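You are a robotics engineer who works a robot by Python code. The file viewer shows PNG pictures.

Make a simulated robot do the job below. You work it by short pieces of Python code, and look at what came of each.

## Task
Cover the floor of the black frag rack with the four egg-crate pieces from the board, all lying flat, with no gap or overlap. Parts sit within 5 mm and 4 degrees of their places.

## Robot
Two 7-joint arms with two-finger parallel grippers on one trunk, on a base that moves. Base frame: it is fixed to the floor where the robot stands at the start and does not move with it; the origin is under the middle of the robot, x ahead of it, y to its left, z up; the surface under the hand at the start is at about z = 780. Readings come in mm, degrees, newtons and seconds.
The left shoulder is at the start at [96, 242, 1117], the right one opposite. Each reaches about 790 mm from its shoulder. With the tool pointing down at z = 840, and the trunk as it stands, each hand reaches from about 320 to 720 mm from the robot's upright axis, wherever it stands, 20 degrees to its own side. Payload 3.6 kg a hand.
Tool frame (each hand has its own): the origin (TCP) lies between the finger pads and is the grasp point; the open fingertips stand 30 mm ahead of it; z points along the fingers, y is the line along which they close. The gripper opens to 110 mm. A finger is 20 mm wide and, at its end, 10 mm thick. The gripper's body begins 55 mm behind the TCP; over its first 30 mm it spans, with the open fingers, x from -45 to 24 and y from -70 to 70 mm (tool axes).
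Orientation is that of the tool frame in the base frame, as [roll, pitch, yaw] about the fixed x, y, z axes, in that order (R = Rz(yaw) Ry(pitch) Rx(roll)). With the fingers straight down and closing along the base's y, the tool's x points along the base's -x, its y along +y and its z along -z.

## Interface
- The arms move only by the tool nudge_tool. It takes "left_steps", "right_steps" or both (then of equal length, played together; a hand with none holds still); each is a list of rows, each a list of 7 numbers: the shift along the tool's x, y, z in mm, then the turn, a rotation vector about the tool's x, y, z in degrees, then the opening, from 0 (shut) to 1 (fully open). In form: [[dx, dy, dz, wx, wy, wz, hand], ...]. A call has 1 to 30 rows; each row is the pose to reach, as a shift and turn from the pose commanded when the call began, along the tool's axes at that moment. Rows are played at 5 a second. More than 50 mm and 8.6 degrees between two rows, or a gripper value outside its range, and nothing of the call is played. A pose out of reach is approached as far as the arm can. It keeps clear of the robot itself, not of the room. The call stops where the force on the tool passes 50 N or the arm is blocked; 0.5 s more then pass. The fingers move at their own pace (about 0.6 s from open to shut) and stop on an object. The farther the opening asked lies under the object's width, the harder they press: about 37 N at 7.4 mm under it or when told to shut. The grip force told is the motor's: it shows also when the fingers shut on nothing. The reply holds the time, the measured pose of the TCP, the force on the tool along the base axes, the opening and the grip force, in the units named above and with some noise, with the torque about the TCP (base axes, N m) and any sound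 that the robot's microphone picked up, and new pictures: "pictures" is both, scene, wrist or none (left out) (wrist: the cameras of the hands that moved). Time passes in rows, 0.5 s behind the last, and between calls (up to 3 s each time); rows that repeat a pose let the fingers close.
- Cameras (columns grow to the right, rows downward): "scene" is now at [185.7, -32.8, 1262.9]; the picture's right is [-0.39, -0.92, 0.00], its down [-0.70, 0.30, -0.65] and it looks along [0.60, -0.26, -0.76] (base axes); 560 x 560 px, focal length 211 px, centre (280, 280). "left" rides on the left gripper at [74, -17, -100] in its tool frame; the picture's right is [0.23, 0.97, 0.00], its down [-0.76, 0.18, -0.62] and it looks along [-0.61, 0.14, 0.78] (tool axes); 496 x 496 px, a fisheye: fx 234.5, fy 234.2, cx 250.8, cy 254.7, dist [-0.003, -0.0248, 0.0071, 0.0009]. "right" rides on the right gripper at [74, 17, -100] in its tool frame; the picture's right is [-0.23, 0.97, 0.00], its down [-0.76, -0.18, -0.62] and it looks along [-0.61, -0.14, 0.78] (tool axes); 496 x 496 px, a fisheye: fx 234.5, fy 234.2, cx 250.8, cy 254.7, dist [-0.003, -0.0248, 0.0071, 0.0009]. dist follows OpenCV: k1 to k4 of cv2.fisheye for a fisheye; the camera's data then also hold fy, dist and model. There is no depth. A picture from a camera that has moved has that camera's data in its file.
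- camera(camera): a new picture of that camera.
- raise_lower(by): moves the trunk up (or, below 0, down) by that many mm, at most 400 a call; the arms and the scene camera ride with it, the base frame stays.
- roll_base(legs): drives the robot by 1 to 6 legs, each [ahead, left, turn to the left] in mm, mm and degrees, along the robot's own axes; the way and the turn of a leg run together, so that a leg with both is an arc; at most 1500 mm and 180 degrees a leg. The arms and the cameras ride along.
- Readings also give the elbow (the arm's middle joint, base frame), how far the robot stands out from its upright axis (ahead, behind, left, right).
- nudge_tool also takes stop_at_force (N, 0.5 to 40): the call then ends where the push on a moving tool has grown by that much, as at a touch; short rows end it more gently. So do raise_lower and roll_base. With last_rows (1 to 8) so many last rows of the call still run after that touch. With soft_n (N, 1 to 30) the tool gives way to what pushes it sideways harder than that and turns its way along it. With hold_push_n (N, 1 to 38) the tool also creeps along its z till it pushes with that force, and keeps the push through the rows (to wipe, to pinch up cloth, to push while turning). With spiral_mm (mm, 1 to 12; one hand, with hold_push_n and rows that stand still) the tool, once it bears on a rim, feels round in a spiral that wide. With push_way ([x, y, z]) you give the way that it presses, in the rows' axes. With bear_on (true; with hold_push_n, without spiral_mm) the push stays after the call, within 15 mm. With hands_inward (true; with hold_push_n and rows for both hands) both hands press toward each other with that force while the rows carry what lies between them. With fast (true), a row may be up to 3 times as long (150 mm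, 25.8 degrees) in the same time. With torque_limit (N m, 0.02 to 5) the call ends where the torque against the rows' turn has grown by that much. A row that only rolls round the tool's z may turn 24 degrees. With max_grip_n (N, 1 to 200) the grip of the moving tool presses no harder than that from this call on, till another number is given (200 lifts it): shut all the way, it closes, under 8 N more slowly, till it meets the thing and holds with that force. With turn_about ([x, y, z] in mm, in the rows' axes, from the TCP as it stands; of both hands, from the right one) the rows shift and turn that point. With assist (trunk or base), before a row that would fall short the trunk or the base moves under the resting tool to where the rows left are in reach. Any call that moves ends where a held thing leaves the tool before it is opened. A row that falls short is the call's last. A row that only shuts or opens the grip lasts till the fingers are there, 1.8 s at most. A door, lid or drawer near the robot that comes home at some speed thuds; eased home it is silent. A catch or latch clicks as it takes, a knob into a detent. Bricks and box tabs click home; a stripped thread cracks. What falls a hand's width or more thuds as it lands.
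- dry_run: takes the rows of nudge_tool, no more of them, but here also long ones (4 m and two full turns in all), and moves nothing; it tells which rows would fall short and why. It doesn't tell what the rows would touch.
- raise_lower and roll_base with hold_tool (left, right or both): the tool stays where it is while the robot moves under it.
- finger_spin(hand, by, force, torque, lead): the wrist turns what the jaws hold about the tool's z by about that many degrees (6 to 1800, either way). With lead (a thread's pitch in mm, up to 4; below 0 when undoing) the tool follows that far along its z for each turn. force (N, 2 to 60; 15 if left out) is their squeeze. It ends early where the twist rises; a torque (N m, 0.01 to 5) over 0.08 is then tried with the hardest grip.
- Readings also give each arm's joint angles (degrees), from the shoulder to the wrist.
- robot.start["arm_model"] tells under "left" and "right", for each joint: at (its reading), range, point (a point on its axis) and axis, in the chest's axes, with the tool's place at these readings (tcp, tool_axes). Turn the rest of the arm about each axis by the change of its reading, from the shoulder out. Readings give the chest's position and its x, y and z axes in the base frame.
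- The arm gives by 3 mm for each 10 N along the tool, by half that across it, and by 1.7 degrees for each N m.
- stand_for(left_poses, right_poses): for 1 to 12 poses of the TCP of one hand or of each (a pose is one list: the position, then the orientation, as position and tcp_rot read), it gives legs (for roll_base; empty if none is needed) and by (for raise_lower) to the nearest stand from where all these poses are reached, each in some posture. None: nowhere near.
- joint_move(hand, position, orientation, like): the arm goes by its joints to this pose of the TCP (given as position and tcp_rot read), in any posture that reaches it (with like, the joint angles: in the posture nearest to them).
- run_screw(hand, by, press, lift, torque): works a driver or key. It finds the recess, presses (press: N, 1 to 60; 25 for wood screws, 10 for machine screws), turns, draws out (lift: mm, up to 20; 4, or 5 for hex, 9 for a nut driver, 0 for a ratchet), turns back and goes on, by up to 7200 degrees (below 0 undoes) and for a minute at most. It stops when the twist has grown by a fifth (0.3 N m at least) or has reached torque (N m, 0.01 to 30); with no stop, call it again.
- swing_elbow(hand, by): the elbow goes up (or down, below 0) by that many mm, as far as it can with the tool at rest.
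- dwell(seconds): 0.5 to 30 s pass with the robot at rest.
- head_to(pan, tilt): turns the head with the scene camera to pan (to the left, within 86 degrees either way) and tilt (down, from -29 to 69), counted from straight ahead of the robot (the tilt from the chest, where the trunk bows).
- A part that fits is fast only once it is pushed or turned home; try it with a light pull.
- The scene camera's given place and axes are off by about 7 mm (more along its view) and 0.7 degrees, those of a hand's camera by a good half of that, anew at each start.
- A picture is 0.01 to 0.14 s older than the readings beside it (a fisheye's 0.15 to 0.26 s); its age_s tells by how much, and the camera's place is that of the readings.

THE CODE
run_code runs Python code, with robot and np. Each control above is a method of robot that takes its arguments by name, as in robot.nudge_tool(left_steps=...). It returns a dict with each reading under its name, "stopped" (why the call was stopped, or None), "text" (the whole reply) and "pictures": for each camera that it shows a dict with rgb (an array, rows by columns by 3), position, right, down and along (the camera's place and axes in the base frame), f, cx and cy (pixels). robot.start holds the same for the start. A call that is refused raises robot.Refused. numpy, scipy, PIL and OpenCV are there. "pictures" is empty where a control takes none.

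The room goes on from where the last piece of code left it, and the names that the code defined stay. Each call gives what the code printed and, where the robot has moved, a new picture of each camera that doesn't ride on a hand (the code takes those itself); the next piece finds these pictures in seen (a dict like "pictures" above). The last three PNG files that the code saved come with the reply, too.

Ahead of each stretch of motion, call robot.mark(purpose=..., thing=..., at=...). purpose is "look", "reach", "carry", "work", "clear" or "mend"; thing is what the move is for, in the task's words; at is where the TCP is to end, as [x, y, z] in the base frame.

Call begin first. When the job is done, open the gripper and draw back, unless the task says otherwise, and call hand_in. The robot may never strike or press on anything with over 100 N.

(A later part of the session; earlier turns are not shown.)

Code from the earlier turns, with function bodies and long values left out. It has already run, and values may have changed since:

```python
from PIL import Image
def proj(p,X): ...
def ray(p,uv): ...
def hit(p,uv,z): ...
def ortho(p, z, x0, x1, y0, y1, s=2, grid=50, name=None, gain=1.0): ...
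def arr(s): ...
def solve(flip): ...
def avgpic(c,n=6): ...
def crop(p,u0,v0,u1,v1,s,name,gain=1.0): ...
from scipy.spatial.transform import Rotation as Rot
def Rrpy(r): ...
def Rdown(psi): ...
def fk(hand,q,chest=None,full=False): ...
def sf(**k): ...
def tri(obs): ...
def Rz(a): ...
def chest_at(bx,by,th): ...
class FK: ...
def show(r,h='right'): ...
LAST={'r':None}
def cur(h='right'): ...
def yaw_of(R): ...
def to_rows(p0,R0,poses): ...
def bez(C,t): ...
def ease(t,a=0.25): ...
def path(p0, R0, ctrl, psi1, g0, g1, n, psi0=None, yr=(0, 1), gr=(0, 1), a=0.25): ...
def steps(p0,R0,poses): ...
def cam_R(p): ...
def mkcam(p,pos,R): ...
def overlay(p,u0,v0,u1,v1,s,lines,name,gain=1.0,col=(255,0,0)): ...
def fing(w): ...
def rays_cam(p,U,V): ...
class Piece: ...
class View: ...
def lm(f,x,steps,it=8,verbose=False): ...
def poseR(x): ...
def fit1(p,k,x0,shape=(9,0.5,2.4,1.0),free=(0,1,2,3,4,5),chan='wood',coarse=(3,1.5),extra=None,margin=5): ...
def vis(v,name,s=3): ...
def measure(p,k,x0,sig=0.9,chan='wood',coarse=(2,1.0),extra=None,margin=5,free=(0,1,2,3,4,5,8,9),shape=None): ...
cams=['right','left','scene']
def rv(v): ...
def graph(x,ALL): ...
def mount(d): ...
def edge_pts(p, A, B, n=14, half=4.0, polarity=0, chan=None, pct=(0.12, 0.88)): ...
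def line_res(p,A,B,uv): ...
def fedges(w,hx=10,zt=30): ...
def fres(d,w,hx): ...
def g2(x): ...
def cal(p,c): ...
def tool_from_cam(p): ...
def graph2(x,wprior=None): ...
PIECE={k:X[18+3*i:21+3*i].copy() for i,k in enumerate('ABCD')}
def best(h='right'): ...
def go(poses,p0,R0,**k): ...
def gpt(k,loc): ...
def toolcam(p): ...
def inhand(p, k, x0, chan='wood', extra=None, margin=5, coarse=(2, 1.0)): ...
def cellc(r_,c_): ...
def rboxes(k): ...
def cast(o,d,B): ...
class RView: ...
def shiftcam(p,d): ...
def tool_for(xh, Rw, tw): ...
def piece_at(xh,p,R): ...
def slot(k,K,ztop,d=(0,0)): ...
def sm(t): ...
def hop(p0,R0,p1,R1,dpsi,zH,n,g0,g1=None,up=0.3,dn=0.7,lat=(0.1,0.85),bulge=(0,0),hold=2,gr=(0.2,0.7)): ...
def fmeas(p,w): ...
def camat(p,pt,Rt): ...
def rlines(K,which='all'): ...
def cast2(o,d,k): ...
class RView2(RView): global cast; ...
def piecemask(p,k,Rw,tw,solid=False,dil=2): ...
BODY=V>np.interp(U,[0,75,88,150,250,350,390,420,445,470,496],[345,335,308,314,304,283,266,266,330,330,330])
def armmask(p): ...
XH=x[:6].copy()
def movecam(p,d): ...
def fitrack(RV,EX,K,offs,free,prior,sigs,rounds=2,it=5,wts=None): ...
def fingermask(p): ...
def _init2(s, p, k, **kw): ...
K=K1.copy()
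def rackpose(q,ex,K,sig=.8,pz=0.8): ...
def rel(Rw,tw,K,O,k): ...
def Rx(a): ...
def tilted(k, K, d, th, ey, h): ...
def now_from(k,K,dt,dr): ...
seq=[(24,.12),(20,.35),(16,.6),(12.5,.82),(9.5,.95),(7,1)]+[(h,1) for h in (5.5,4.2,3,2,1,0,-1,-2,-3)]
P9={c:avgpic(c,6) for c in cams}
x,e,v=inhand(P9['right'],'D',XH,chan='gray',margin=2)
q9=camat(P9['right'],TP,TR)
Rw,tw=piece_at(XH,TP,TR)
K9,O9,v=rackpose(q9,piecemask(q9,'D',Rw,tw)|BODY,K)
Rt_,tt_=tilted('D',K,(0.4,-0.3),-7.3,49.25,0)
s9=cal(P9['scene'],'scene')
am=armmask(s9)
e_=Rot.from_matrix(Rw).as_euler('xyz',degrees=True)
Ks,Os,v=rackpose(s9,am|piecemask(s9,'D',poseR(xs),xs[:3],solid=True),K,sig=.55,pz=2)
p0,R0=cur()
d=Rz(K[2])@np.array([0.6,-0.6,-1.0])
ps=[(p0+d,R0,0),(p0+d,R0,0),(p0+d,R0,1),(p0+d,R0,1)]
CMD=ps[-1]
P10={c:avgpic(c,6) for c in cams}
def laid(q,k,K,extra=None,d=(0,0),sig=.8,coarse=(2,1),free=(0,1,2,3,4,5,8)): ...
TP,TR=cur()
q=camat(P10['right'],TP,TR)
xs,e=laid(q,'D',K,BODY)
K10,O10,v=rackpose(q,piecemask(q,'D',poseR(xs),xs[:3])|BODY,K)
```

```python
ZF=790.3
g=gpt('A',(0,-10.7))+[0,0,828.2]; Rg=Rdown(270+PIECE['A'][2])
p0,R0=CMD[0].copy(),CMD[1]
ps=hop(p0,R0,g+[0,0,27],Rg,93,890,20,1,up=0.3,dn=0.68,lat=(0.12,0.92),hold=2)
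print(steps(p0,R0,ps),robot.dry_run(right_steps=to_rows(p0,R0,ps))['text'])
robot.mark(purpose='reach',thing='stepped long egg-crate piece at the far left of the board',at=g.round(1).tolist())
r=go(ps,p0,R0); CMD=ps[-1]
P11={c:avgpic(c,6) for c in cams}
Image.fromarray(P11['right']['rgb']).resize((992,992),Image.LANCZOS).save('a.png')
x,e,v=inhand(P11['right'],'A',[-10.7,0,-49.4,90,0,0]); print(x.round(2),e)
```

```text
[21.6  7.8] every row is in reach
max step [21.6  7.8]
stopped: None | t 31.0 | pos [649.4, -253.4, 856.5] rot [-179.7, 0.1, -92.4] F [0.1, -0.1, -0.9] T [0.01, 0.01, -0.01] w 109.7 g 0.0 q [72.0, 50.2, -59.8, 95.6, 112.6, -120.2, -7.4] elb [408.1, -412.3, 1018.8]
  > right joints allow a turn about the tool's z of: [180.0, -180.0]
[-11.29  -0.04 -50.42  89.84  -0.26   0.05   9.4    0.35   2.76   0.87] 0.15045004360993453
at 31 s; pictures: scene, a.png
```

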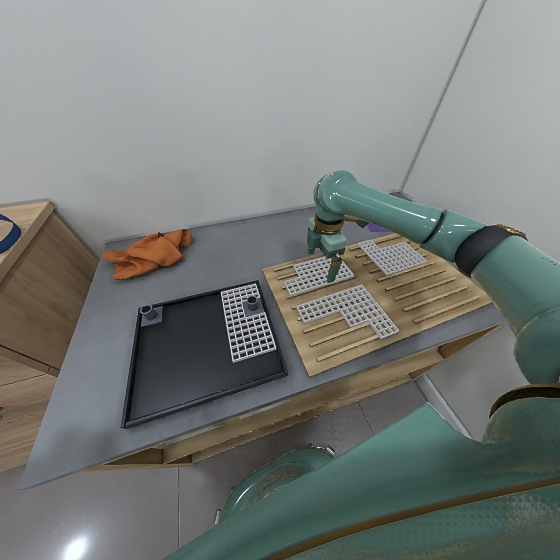

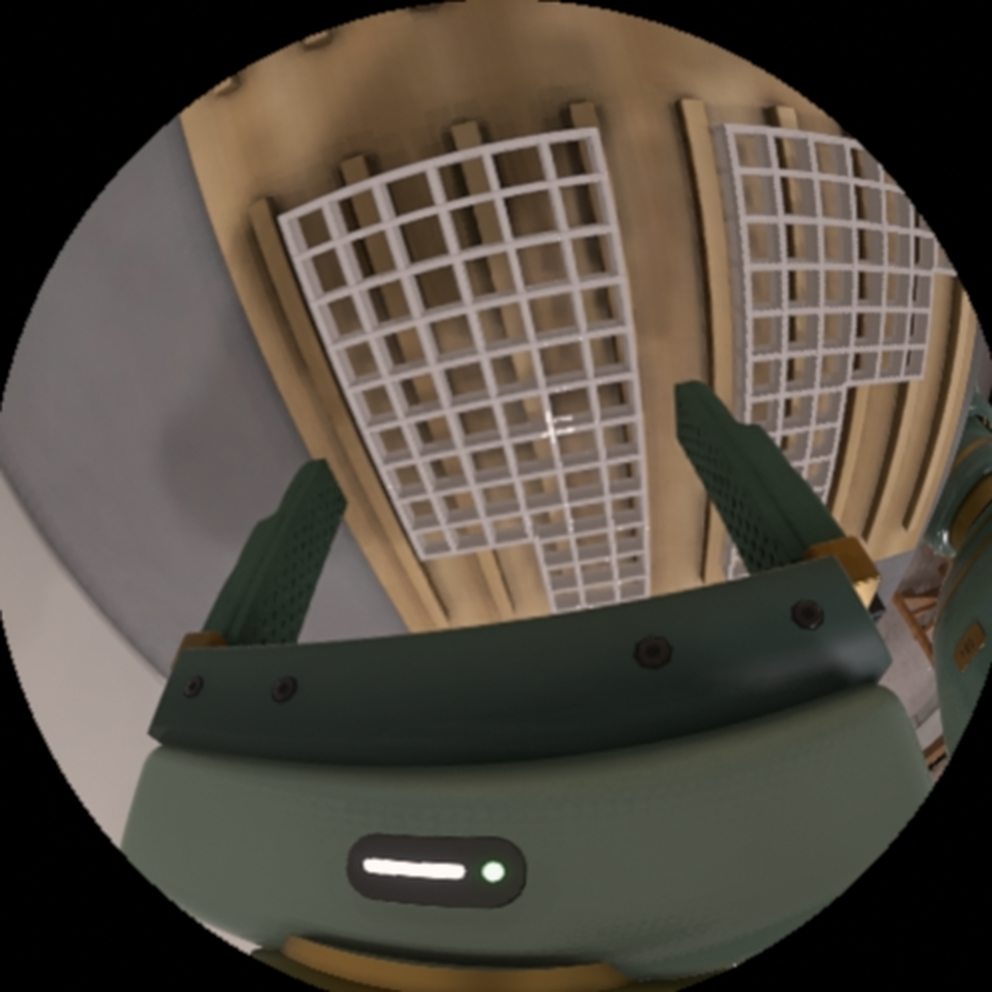

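```python
def grip_rows(x,want,yaw_want,g_open,n=4):
    # rows in the tool's own axes: bring the piece (in-hand pose x) to in-hand position want, then shut
    dpsi=x[3]-yaw_want; t=x[:3]-Rz(dpsi)@np.array(want); rows=[]
    for i in range(1,n+1):
        s=ease(i/n,0.3); u=min(1,i/(n-1)); rows.append([t[0]*u,-t[1]*u,-t[2]*s,0,0,-dpsi*u,g_open])
    rows=[[float(a) for a in r_] for r_ in rows]
    return rows+[rows[-1]]+[rows[-1][:6]+[0]]*2
rows=grip_rows(x,[-10.9,0,-22.5],90,1); print(np.round(rows,1))
r=robot.nudge_tool(right_steps=rows); LAST['r']=r; show(r)
P12=avgpic('right',4)
x,e,v=inhand(P12,'A',[-10.9,0,-22.5,90,0,0]); print(x.round(2),e)
XH=x[:6].copy(); XH[4:]=0
pt,Rt=tool_for(XH,*slot('A',K,814+9.4)); print(pt,yaw_of(Rt))
p0,R0=best()
ps=hop(p0,R0,pt,Rt,-93,888,25,0,up=0.27,dn=0.72,lat=(0.08,0.84),bulge=(-20,0))
print(steps(p0,R0,ps),robot.dry_run(right_steps=to_rows(p0,R0,ps))['text'])
```

```text
[[-0.1  0.   4.2  0.   0.   0.1  1. ]
 [-0.3  0.  14.   0.   0.   0.1  1. ]
 [-0.4  0.1 23.8  0.   0.   0.2  1. ]
 [-0.4  0.1 27.9  0.   0.   0.2  1. ]
 [-0.4  0.1 27.9  0.   0.   0.2  1. ]
 [-0.4  0.1 27.9  0.   0.   0.2  0. ]
 [-0.4  0.1 27.9  0.   0.   0.2  0. ]]
stopped: None | t 33.0 | pos [649.3, -251.6, 829.0] rot [-179.7, 0.1, -92.5] F [-0.8, -1.4, 1.2] T [0.02, -0.05, 0.0] w 98.0 g 36.8 q [68.5, 49.2, -59.3, 94.0, 107.6, -116.3, -10.5] elb [405.5, -406.6, 1003.4]
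  > right joints allow a turn about the tool's z of: [190.0, -180.0]
[-10.81  -0.12 -22.51  89.92  -0.23   0.25   9.4    0.35   2.67   0.88] 0.14745739303490799
[546.55751862 197.94474925 845.9056024 ] 174.3446638678924
[33.2  6.5] every row is in reach
at 33 s; pictures: scene
```

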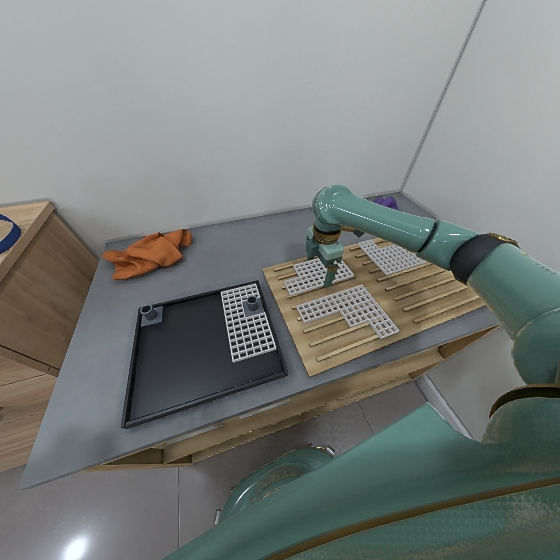

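```python
robot.mark(purpose='carry',thing='stepped long egg-crate piece',at=[pt[0],pt[1],828])
r=go(ps,p0,R0); CMD=ps[-1]
def look(k,others=(),name='a.png',do_scene=True):
    global XH
    Pk={c:avgpic(c,6) for c in ('right','scene')}
    Image.fromarray((255*(Pk['right']['rgb']/255)**.7).astype(np.uint8)).resize((1240,1240),Image.LANCZOS).save(name)
    x,e,v=inhand(Pk['right'],k,XH,chan='gray',margin=1,extra=BODY); print('in hand',x.round(2),round(e,2))
    TP,TR=cur(); q=camat(Pk['right'],TP,TR); Rw,tw=piece_at(x,TP,TR); ex=piecemask(q,k,Rw,tw)|BODY
    for o in others: ex|=piecemask(q,o,*slot(o,K,ZF+9.4),solid=True)
    Kh,Oh,v=rackpose(q,ex,K); v.vis(Kh,'b.png',1.6,movecam(q,Oh)); res={'P':Pk,'x':x,'q':q,'Kh':Kh,'Oh':Oh,'Rw':Rw,'tw':tw}
    res['h']=rel(Rw,tw,Kh,Oh,k); print('hand cam: piece minus slot',*[a.round(2) for a in res['h']])
    if do_scene:
        s=cal(Pk['scene'],'scene'); am=armmask(s); e_=Rot.from_matrix(Rw).as_euler('xyz',degrees=True)
        xs,e,vv=fit1(s,k,[*(tw+[0,-2,0]),e_[2],e_[0],e_[1]],shape=(9.4,.35,2.9,.55),free=(0,1,2,3,8),chan='gray',coarse=(1,),extra=am,margin=1)
        ex=am|piecemask(s,k,poseR(xs),xs[:3],solid=True)
        for o in others: Ro,to=slot(o,K,ZF+9.4); ex|=piecemask(s,o,Ro,to+[0,-2,0],solid=True,dil=1)
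        Ks,Os,v=rackpose(s,ex,K,sig=.55,pz=2); res['s']=rel(poseR(xs),xs[:3],Ks,Os,k)
        print('scene cam: piece minus slot',*[a.round(2) for a in res['s']],'fit',round(e,2),int(vv.m.sum()))
    return res
if r['right_gripper_width']>90: L=look('A',['D'])
```

```text
max step [33.2  6.5]
stopped: None | t 38.7 | pos [545.4, 196.4, 844.4] rot [-179.9, -0.1, 174.3] F [0.1, -0.8, 0.1] T [-0.01, 0.0, -0.03] w 98.0 g 37.4 q [92.2, -13.5, -93.8, 73.0, 113.6, -103.8, 125.3] elb [500.7, -88.0, 1060.0]
  > right joints allow a turn about the tool's z of: [60.0, -310.0]
in hand [-10.74  -0.04 -22.3   89.89  -0.18   0.28   9.4    0.35   2.6    0.8 ] 0.18
rack [571.36  94.25  -5.78] cam off [[ 0.    0.   -0.09 -0.06  0.04  0.  ]] sd [0.08 0.2  0.05 0.28 0.09 0.09]
hand cam: piece minus slot [-0.41 -0.93 23.78] [ 0.11  0.31 -0.03]
rack [571.8   93.    -5.81] cam off [[ 0.    0.   -0.76  0.01  0.04  0.  ]] sd [0.2  0.32 0.07 0.44 0.13 0.12]
scene cam: piece minus slot [-0.5  -0.76 22.86] [ 0.18  0.32 -0.  ] fit 0.34 2997
at 39 s; pictures: scene, a.png, b.png
```

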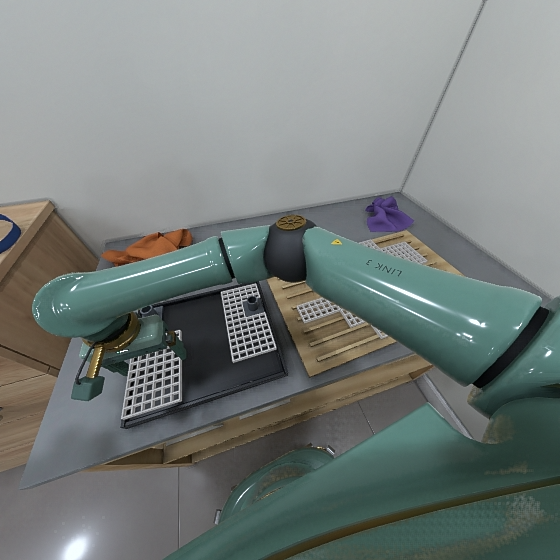

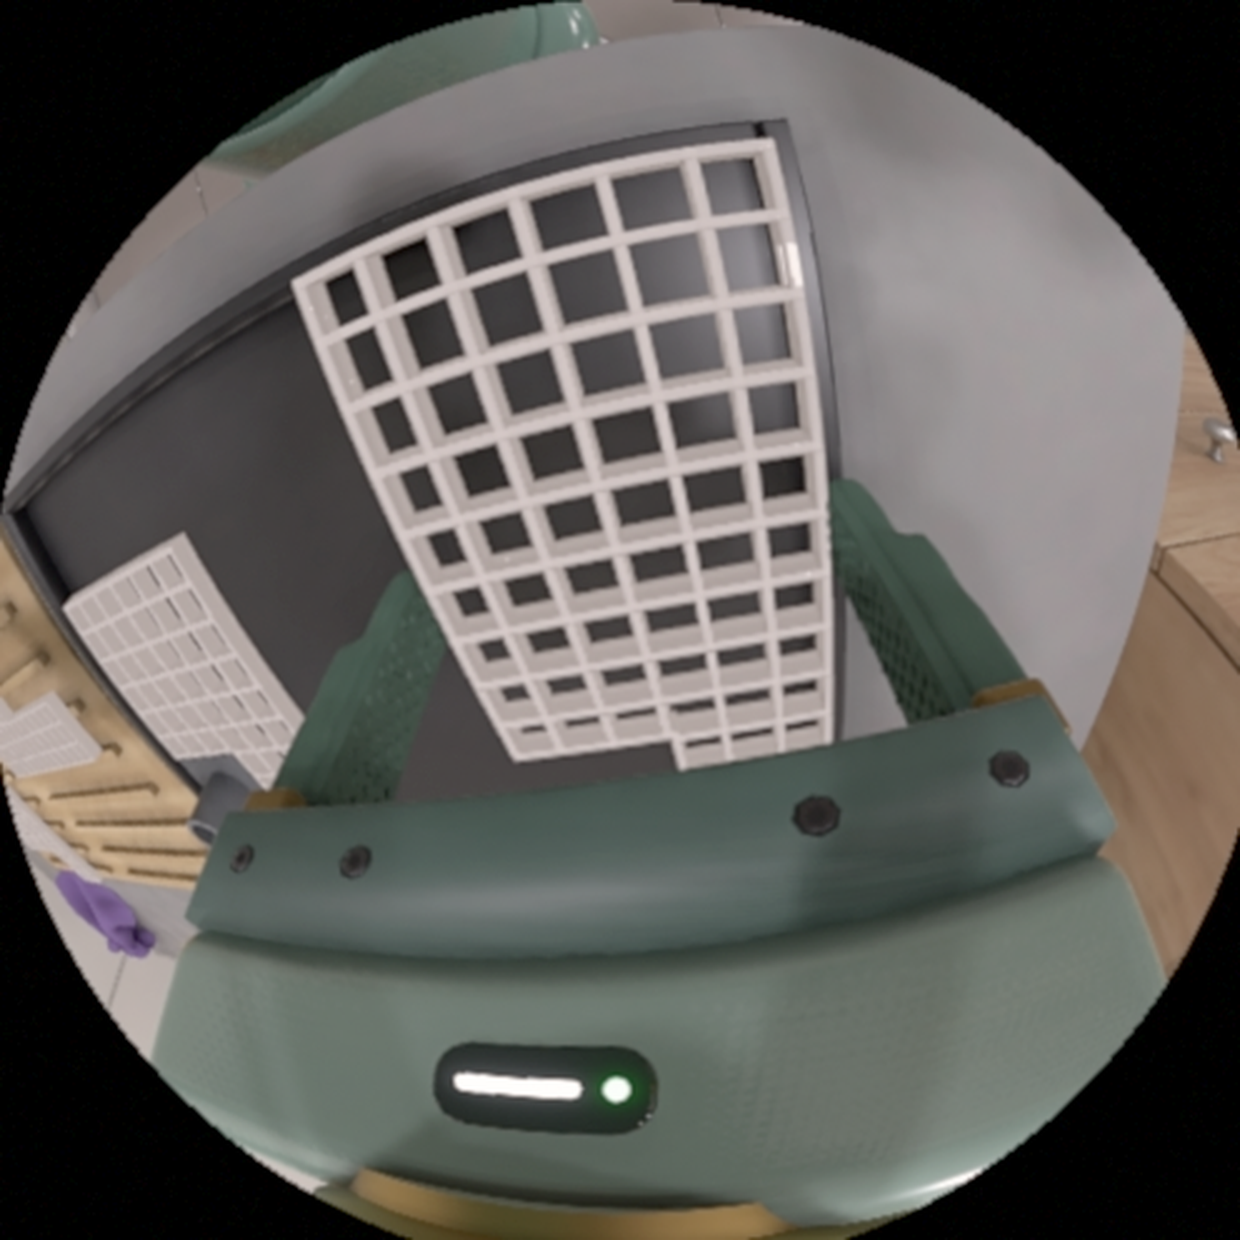

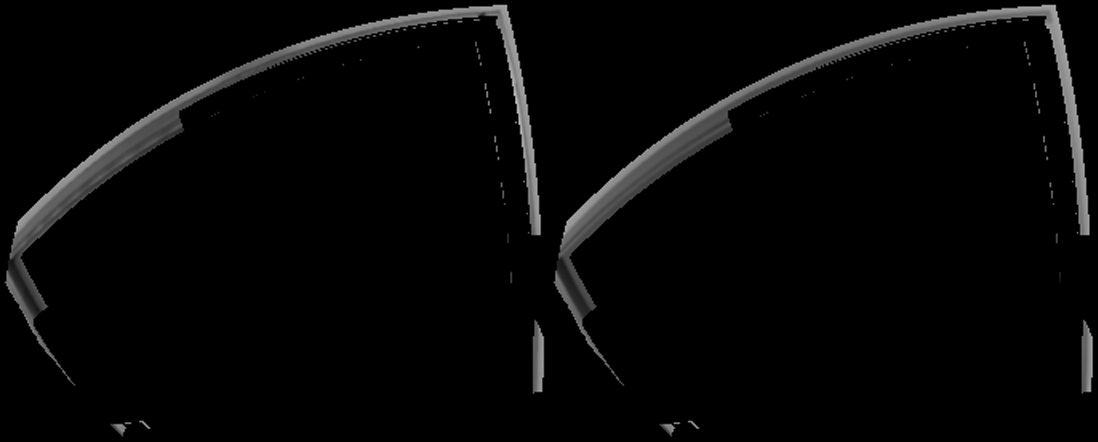

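```python
XH=L['x'][:6].copy()
p0,R0=tool_for(XH,*now_from('A',K,[-0.45,-0.85,23.5],[0.1,0.3,-0.02]))
ps=[]
seq=[(19.5,.15),(16,.42),(12.5,.7),(9.5,.92),(7,1)]+[(h,1) for h in (5.3,4,3,2,1,0,-1,-2)]
for h,u in seq: ps.append((*tool_for(XH,*tilted('A',K,(-0.1,0.8),6.6*u,-49.25,h+1.6)),0))
print(p0,ps[-3][0])
r=go(ps,p0,R0,stop_at_force=2.5)
L=look('A',['D'])
Rt_,tt_=tilted('A',K,(-0.1,0.8),6.6,-49.25,1.6); print('wanted',*[a.round(2) for a in rel(Rt_,tt_,K,np.zeros(6),'A')])
```

```text
[546.15794439 197.27536495 843.92442773] [546.1618084  194.98180868 827.42382495]
max step [2.3 1.8]
stopped: stopped in row 13 (right hand): the force on the tool changed by as much as was asked; the commanded pose now lies on the row's line, as far along as the tool got | t 41.9 | pos [546.2, 195.5, 827.8] rot [173.3, 0.4, 174.4] F [0.5, 0.0, -0.1] T [-0.01, -0.06, 0.0] w 98.0 g 37.3 q [87.0, -8.6, -91.5, 79.0, 103.9, -97.7, 123.7] elb [504.6, -115.1, 1033.6]
  > right joints allow a turn about the tool's z of: [50.0, -300.0]
  > stopped in row 13 (right hand): the force on the tool changed by as much as was asked; the commanded pose now lies on the row's line, as far along as the tool got
in hand [-10.76  -0.05 -22.36  89.89  -0.11   0.19   9.4    0.35   2.6    0.79] 0.23
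rack [573.33  95.3   -5.62] cam off [[ 0.    0.   -1.19 -0.19 -0.07  0.  ]] sd [0.1  0.25 0.05 0.39 0.11 0.1 ]
hand cam: piece minus slot [-0.91 -0.24  6.04] [ 6.71 -0.37 -0.05]
rack [572.31  93.18  -5.8 ] cam off [[0.   0.   1.18 0.01 0.02 0.  ]] sd [0.21 0.25 0.07 0.41 0.12 0.13]
scene cam: piece minus slot [-1.38 -0.54  8.17] [ 6.9  -0.26 -0.  ] fit 0.32 2602
wanted [-0.1  -0.61  7.2 ] [ 6.6 -0.   0. ]
at 42 s; pictures: scene, a.png, b.png
```

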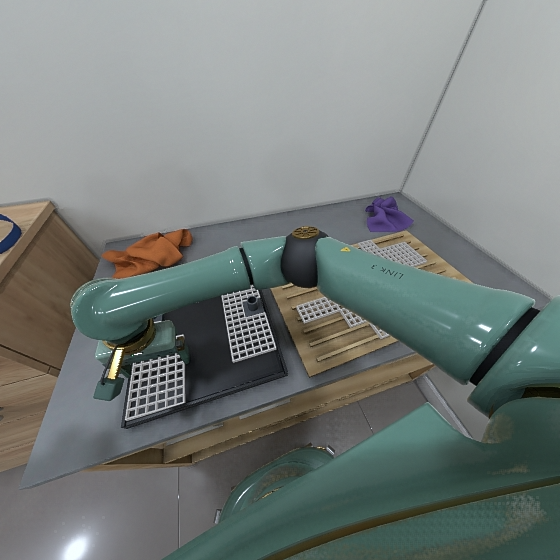

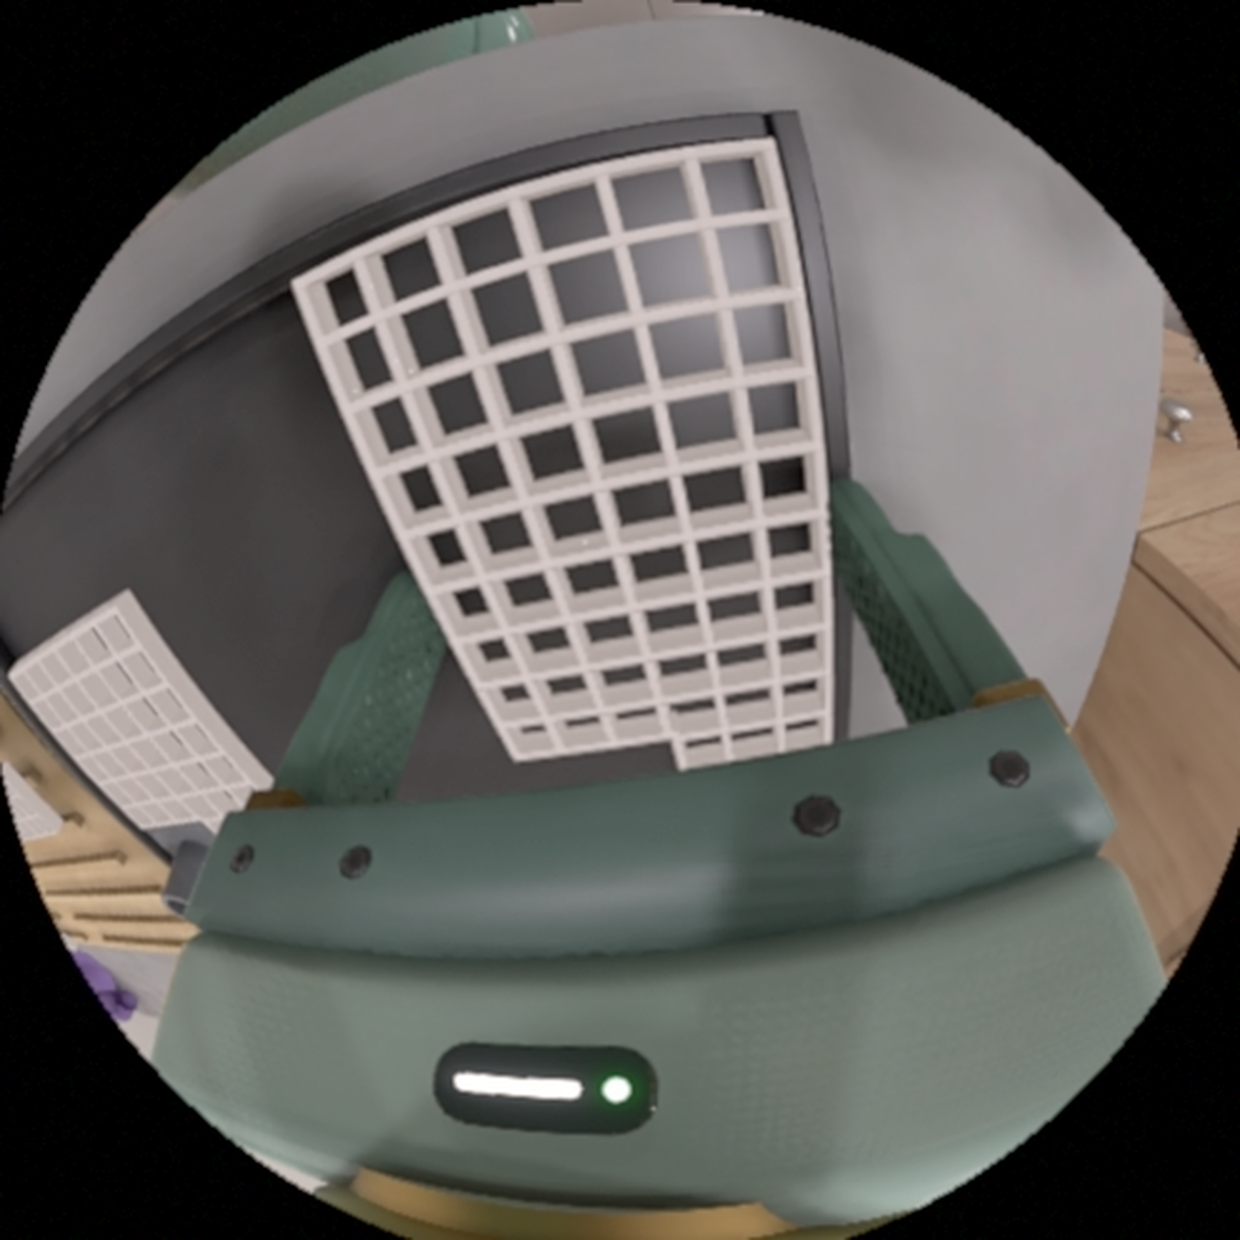

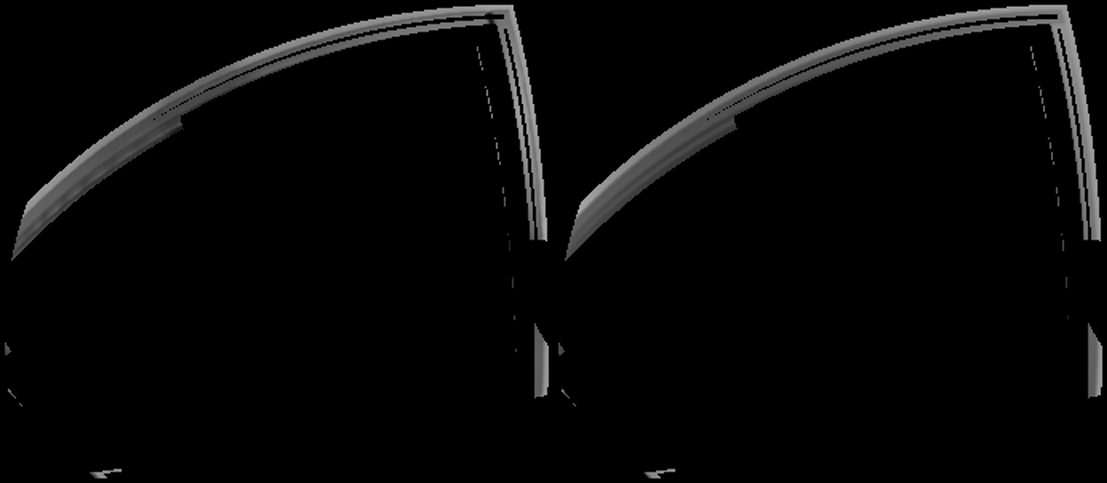

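```python
p0,R0=cur(); d=Rz(K[2])@np.array([0.4,0,0.5])
ps=[(p0+d,R0,1),(p0+d,R0,1)]
r=go(ps,p0,R0); CMD=ps[-1]
def check(k,others=(),name='a.png'):
    Pk={c:avgpic(c,6) for c in ('right','scene')}
    Image.fromarray((255*(Pk['right']['rgb']/255)**.7).astype(np.uint8)).resize((1240,1240),Image.LANCZOS).save(name)
    TP,TR=cur(); q=camat(Pk['right'],TP,TR); K_=K.copy(); K_[7]=ZF
    ex=BODY.copy()
    for o in others: ex|=piecemask(q,o,*slot(o,K,ZF+9.4),solid=True,dil=1)
    xs,e=laid(q,k,K_,ex); print(xs.round(2),e)
    Kh,Oh,v=rackpose(q,piecemask(q,k,poseR(xs),xs[:3])|ex,K)
    print('hand cam: piece minus slot',*[a.round(2) for a in rel(poseR(xs),xs[:3],Kh,Oh,k)]); return Pk
Pk=check('A',['D'])
```

```text
max step [0.6 0. ]
stopped: None | t 42.7 | pos [546.0, 195.9, 829.1] rot [173.5, 0.2, 174.3] F [-0.6, -0.5, -0.2] T [0.02, 0.01, 0.0] w 110.1 g 0.1 q [87.0, -8.7, -91.4, 78.8, 104.0, -97.8, 123.5] elb [502.8, -110.5, 1038.0]
  > right joints allow a turn about the tool's z of: [50.0, -300.0]
[556.81 198.1  799.82 -95.87  -0.14  -0.29   9.4    0.35   2.62   0.8 ] 0.23211160793854094
rack [572.3   95.16  -5.75] cam off [[ 0.    0.   -1.78 -0.07 -0.19  0.  ]] sd [0.1  0.24 0.05 0.29 0.11 0.11]
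hand cam: piece minus slot [-0.73  0.87 -0.23] [-0.34 -0.06 -0.13]
at 43 s; pictures: scene, a.png
```

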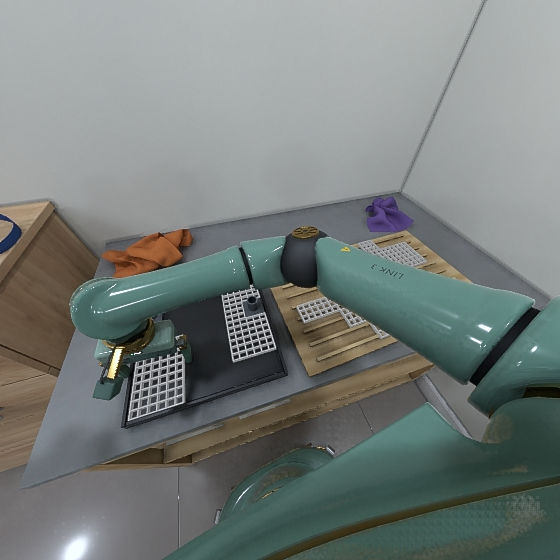

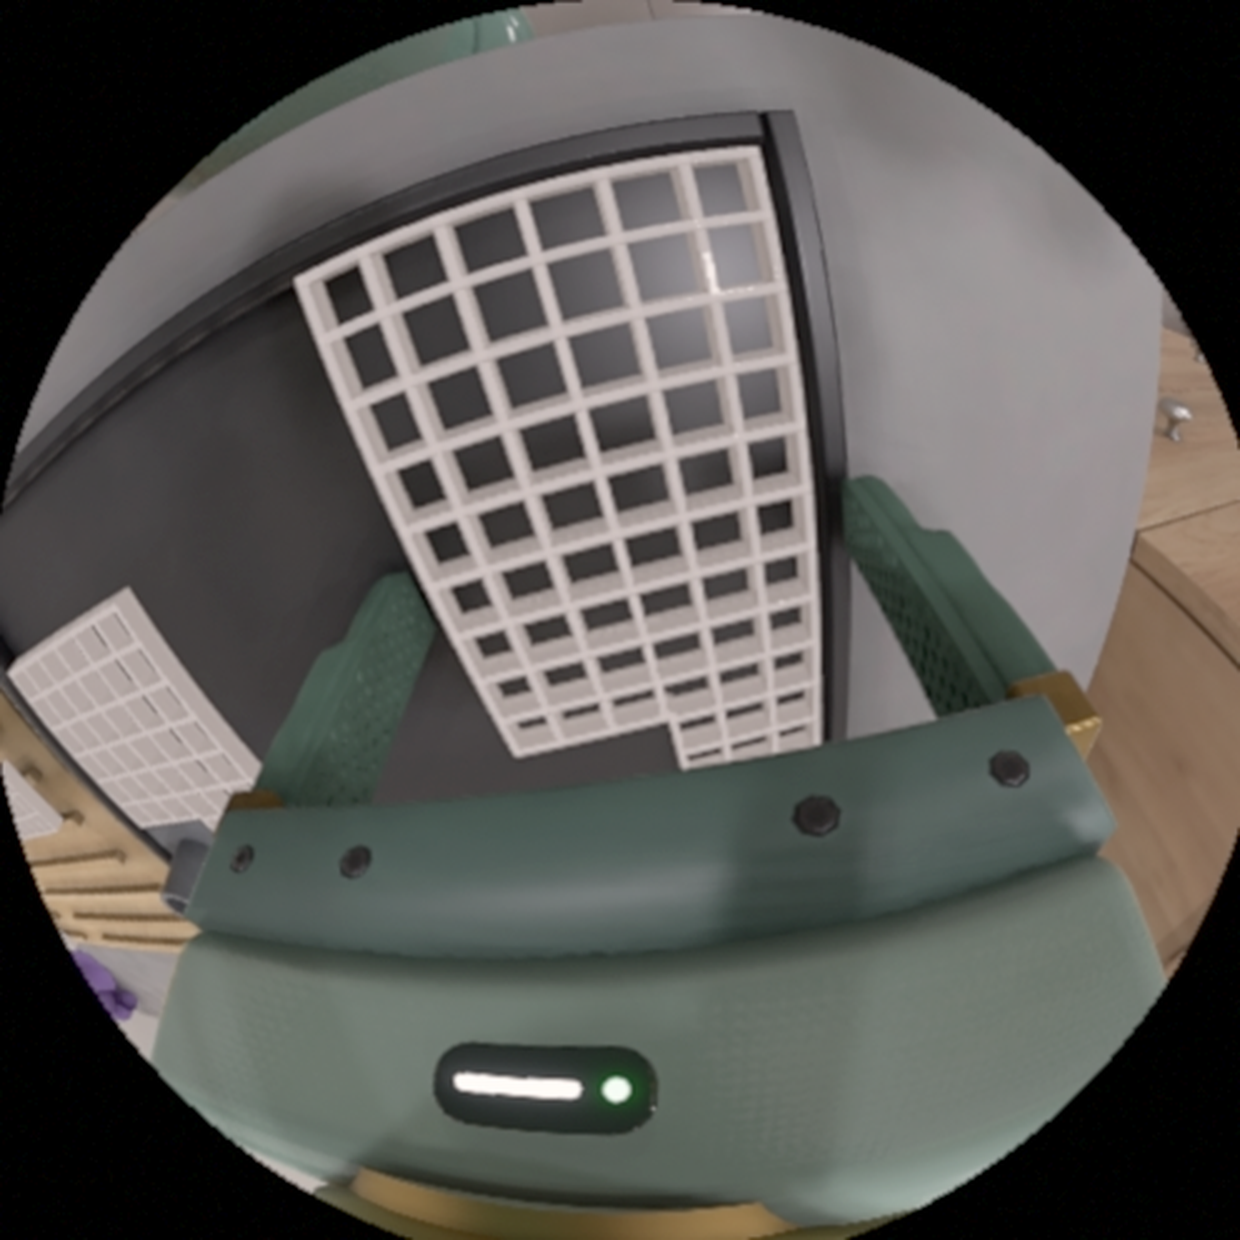

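```python
g=gpt('C',(-25,6.5))+[0,0,828.2]; Rg=Rdown(90+PIECE['C'][2]); print(g)
p0,R0=CMD[0].copy(),CMD[1]
ps=hop(p0,R0,g+[0,0,27],Rg,-87,890,26,1,up=0.22,dn=0.72,lat=(0.08,0.95),hold=2,bulge=(15,0))
print(steps(p0,R0,ps)); d=robot.dry_run(right_steps=to_rows(p0,R0,ps))['text']; print(d)
if d.startswith('every row'):
    robot.mark(purpose='reach',thing='squarish egg-crate piece with a tab',at=g.round(1).tolist())
    r=go(ps,p0,R0); CMD=ps[-1]
    P13={c:avgpic(c,6) for c in cams}
    Image.fromarray(P13['right']['rgb']).resize((992,992),Image.LANCZOS).save('a.png')
    x,e,v=inhand(P13['right'],'C',[-6.5,-25,-49.4,-90,0,0]); print(x.round(2),e)
```

```text
[ 607.69005938 -502.84705249  828.2       ]
[41.5  5.1]
every row is in reach
max step [41.5  5.1]
stopped: None | t 48.4 | pos [606.6, -502.4, 858.3] rot [-179.9, 0.2, 87.5] F [0.0, -0.6, 0.2] T [-0.03, 0.05, 0.01] w 110.1 g 0.1 q [90.1, 74.4, -87.1, 76.1, 118.1, -96.8, 123.8] elb [323.9, -481.9, 1096.1]
  > right joints allow a turn about the tool's z of: [50.0, -300.0]
[ -5.94 -25.59 -51.46 -89.96   0.33  -0.11   9.4    0.35   2.58   0.94] 0.15600933705573766
at 48 s; pictures: scene, a.png
```

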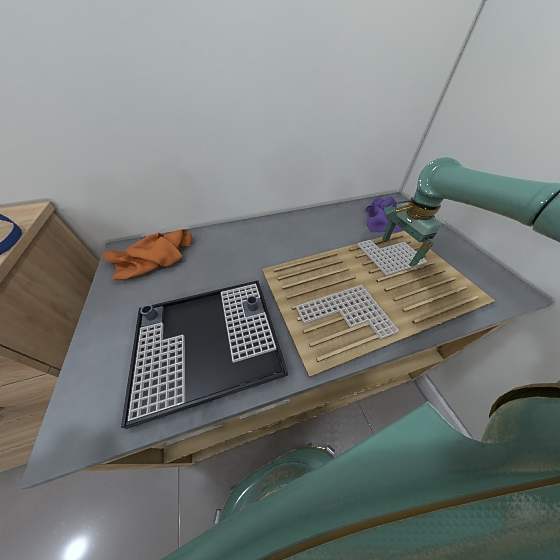

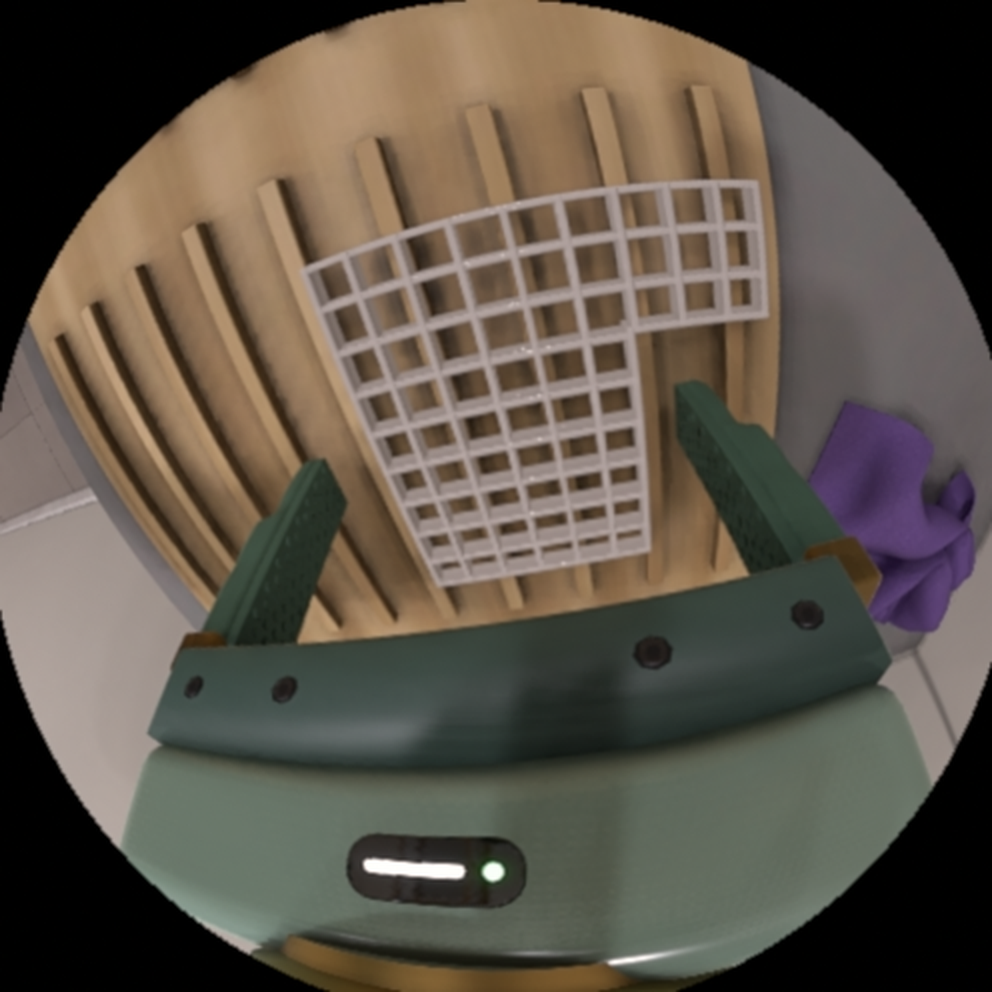

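```python
rows=grip_rows(x,[-6.3,-25,-22.5],-90,1); print(np.round(rows[-1],1))
r=robot.nudge_tool(right_steps=rows); LAST['r']=r; show(r)
P14=avgpic('right',4)
x,e,v=inhand(P14,'C',[-6.3,-25,-22.5,-90,0,0]); print(x.round(2),e)
XH=x[:6].copy(); XH[4:]=0
def survey(p,ks,arm=False):
    s=cal(p,'scene'); K_=K.copy(); K_[7]=ZF; K_[1]-=2; am=armmask(s) if arm else np.zeros(s['rgb'].shape[:2],bool); fits={}; ex=am.copy()
    for k in ks:
        e0=am.copy()
        for o in ks:
            if o!=k: e0|=piecemask(s,o,*slot(o,K_,ZF+9.4),solid=True,dil=0)
        xs,e=laid(s,k,K_,e0,sig=.5,coarse=(1,),free=(0,1,2,3,8)); fits[k]=xs; ex|=piecemask(s,k,poseR(xs),xs[:3],solid=True,dil=1)
    K_[7]=K[7]; Ks,Os,v=rackpose(s,ex,K_,sig=.55,pz=1)
    for k,xs in fits.items(): print(k,xs[:6].round(2),'minus slot',*[a.round(2) for a in rel(poseR(xs),xs[:3],Ks,Os,k)])
    return s,Ks,Os,fits
s,Ks,Os,fits=survey(P13['scene'],'DA')
ortho(s,799.7,400,740,-100,290,s=3,name='a.png',gain=1.4)
pt,Rt=tool_for(XH,*slot('C',K,814+9.4,(0.4,0))); print(pt,yaw_of(Rt))
p0,R0=best()
ps=hop(p0,R0,pt,Rt,177,888,29,0,up=0.22,dn=0.78,lat=(0.05,0.93),bulge=(-25,0),hold=1)
for p,R,_ in ps: print(p.round(0),round(yaw_of(R)),end=' | ')
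print(steps(p0,R0,ps),robot.dry_run(right_steps=to_rows(p0,R0,ps))['text'])
```

```text
[ 0.3  0.6 29.   0.   0.  -0.   0. ]
stopped: None | t 50.6 | pos [606.8, -503.6, 827.6] rot [-179.8, 0.2, 87.4] F [-0.2, -0.9, 0.6] T [-0.02, 0.05, -0.01] w 98.3 g 36.8 q [86.4, 73.1, -87.5, 74.2, 116.0, -91.5, 121.1] elb [327.5, -481.8, 1087.8]
  > right joints allow a turn about the tool's z of: [50.0, -290.0]
[ -6.86 -24.92 -21.77 -89.95   0.28  -0.15   9.4    0.35   2.57   0.95] 0.17202268633665097
rack [572.04  92.9   -5.82] cam off [[ 0.    0.    0.59 -0.01 -0.01  0.  ]] sd [0.17 0.18 0.05 0.26 0.09 0.07]
D [587.98  -8.83 798.17 -95.45   0.     0.  ] minus slot [1.17 0.41 0.68] [-0.01 -0.02  0.37]
A [556.95 196.32 797.48 -95.9    0.     0.  ] minus slot [-0.49  1.36 -0.05] [-0.01 -0.02 -0.08]
[648.94597946 105.49755567 845.17250933] -95.79406601300454
[ 607. -504.  832.] 87 | [ 607. -503.  842.] 88 | [ 606. -497.  855.] 89 | [ 605. -485.  869.] 93 | [ 604. -467.  881.] 98 | [ 602. -444.  887.] 105 | [ 600. -415.  888.] 113 | [ 599. -385.  888.] 122 | [ 599. -355.  888.] 131 | [ 598. -325.  888.] 139 | [ 599. -295.  888.] 148 | [ 599. -265.  888.] 157 | [ 601. -235.  888.] 165 | [ 602. -206.  888.] 174 | [ 605. -176.  888.] -177 | [ 607. -146.  888.] -169 | [ 611. -116.  888.] -160 | [614. -86. 888.] -151 | [618. -56. 888.] -143 | [623. -26. 888.] -134 | [628.   3. 888.] -125 | [634.  33. 888.] -117 | [639.  59. 888.] -109 | [643.  80. 883.] -103 | [646.  94. 875.] -99 | [648. 103. 865.] -97 | [649. 105. 855.] -96 | [649. 105. 848.] -96 | [649. 105. 845.] -96 | [649. 105. 845.] -96 | [30.3  8.7] every row is in reach
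at 51 s; pictures: scene, a.png
```

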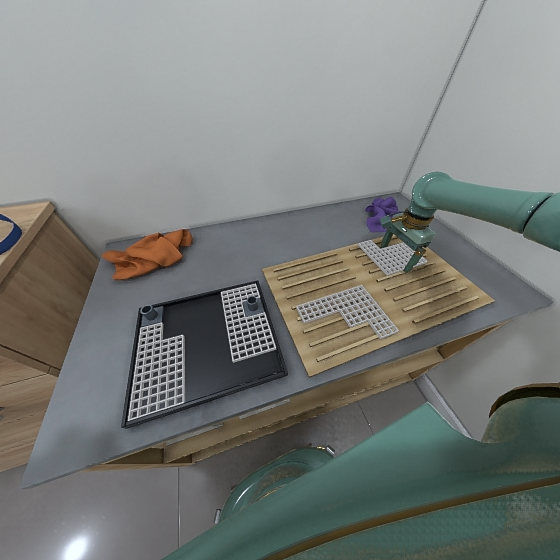

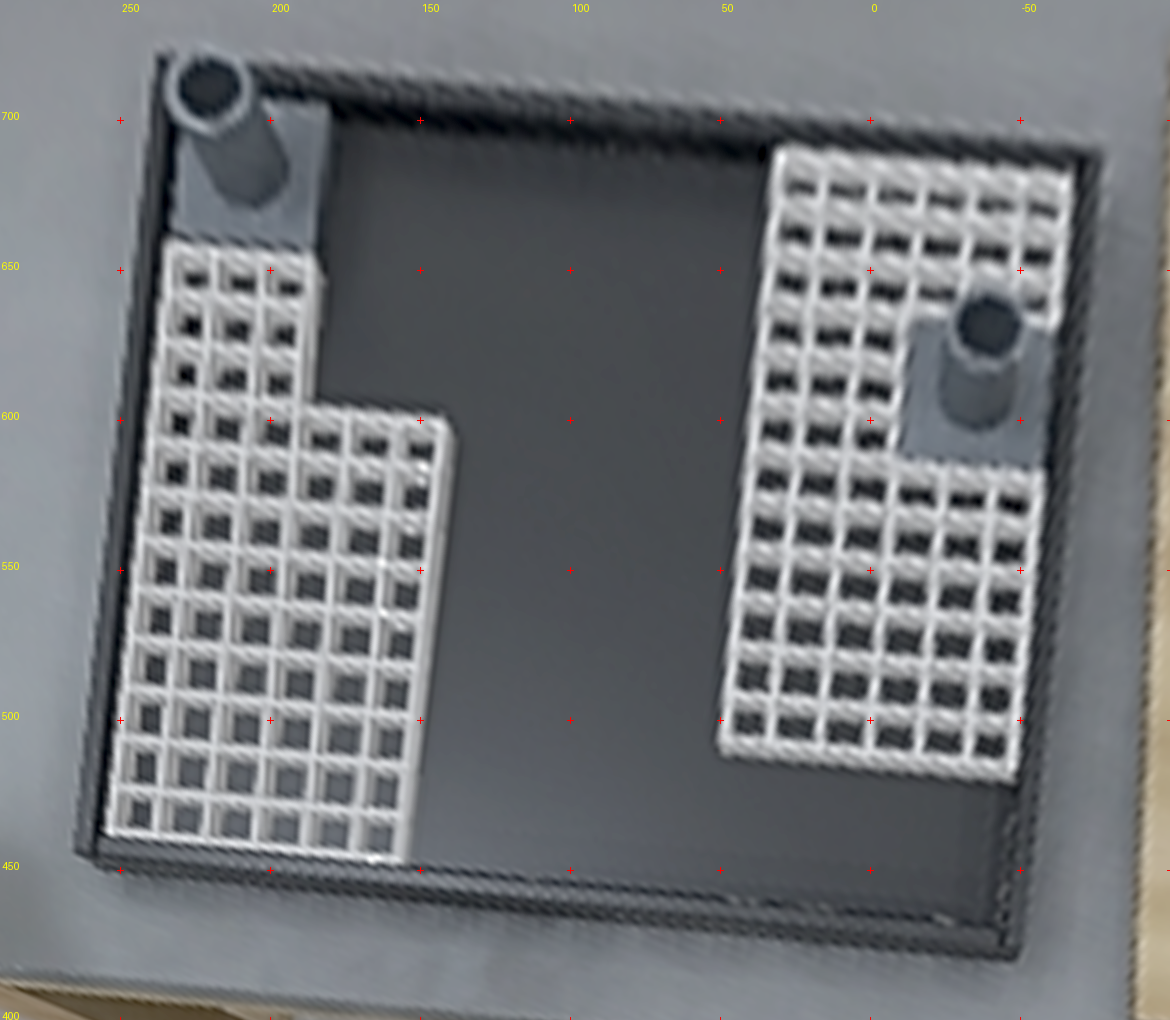

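```python
ps=hop(p0,R0,pt,Rt,177,888,30,0,up=0.22,dn=0.78,lat=(0.05,0.93),bulge=(-25,0),hold=0)
print(steps(p0,R0,ps))
robot.mark(purpose='carry',thing='squarish egg-crate piece with a tab',at=[pt[0],pt[1],829])
r=go(ps,p0,R0); CMD=ps[-1]
r=robot.dwell(seconds=0.5); LAST['r']=r; show(r)
if r['right_gripper_width']>90: L=look('C',['D','A'])
```

```text
[29.3  8.4]
max step [29.3  8.4]
stopped: None | t 57.3 | pos [648.7, 107.0, 847.1] rot [179.8, 0.2, -95.8] F [-0.3, -0.2, -0.1] T [0.02, -0.03, -0.02] w 98.3 g 37.3 q [84.7, -2.3, -78.7, 66.6, 107.1, -114.6, 20.2] elb [508.5, -149.6, 1030.4]
  > right joints allow a turn about the tool's z of: [190.0, -190.0]
stopped: None | t 57.8 | pos [648.7, 107.0, 847.1] rot [179.8, 0.1, -95.8] F [0.2, 0.6, 0.1] T [0.0, -0.01, 0.02] w 98.3 g 37.4 q [84.7, -2.3, -78.7, 66.5, 107.1, -114.6, 20.2] elb [508.5, -149.6, 1030.4]
in hand [ -7.   -25.17 -21.96 -89.87   0.52   0.02   9.4    0.35   2.68   0.74] 0.23
rack [572.46  95.62  -5.7 ] cam off [[ 0.    0.   -1.27  0.02 -0.02  0.  ]] sd [0.13 0.37 0.08 0.13 0.05 0.05]
hand cam: piece minus slot [-0.51  0.96 25.89] [-0.4   0.16  0.03]
rack [571.82  92.68  -5.84] cam off [[ 0.    0.    0.07  0.01 -0.02  0.  ]] sd [0.22 0.23 0.06 0.39 0.12 0.11]
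scene cam: piece minus slot [-0.64  2.04 26.14] [-0.41  0.16  0.19] fit 0.4 1822
at 58 s; pictures: scene, a.png, b.png
```

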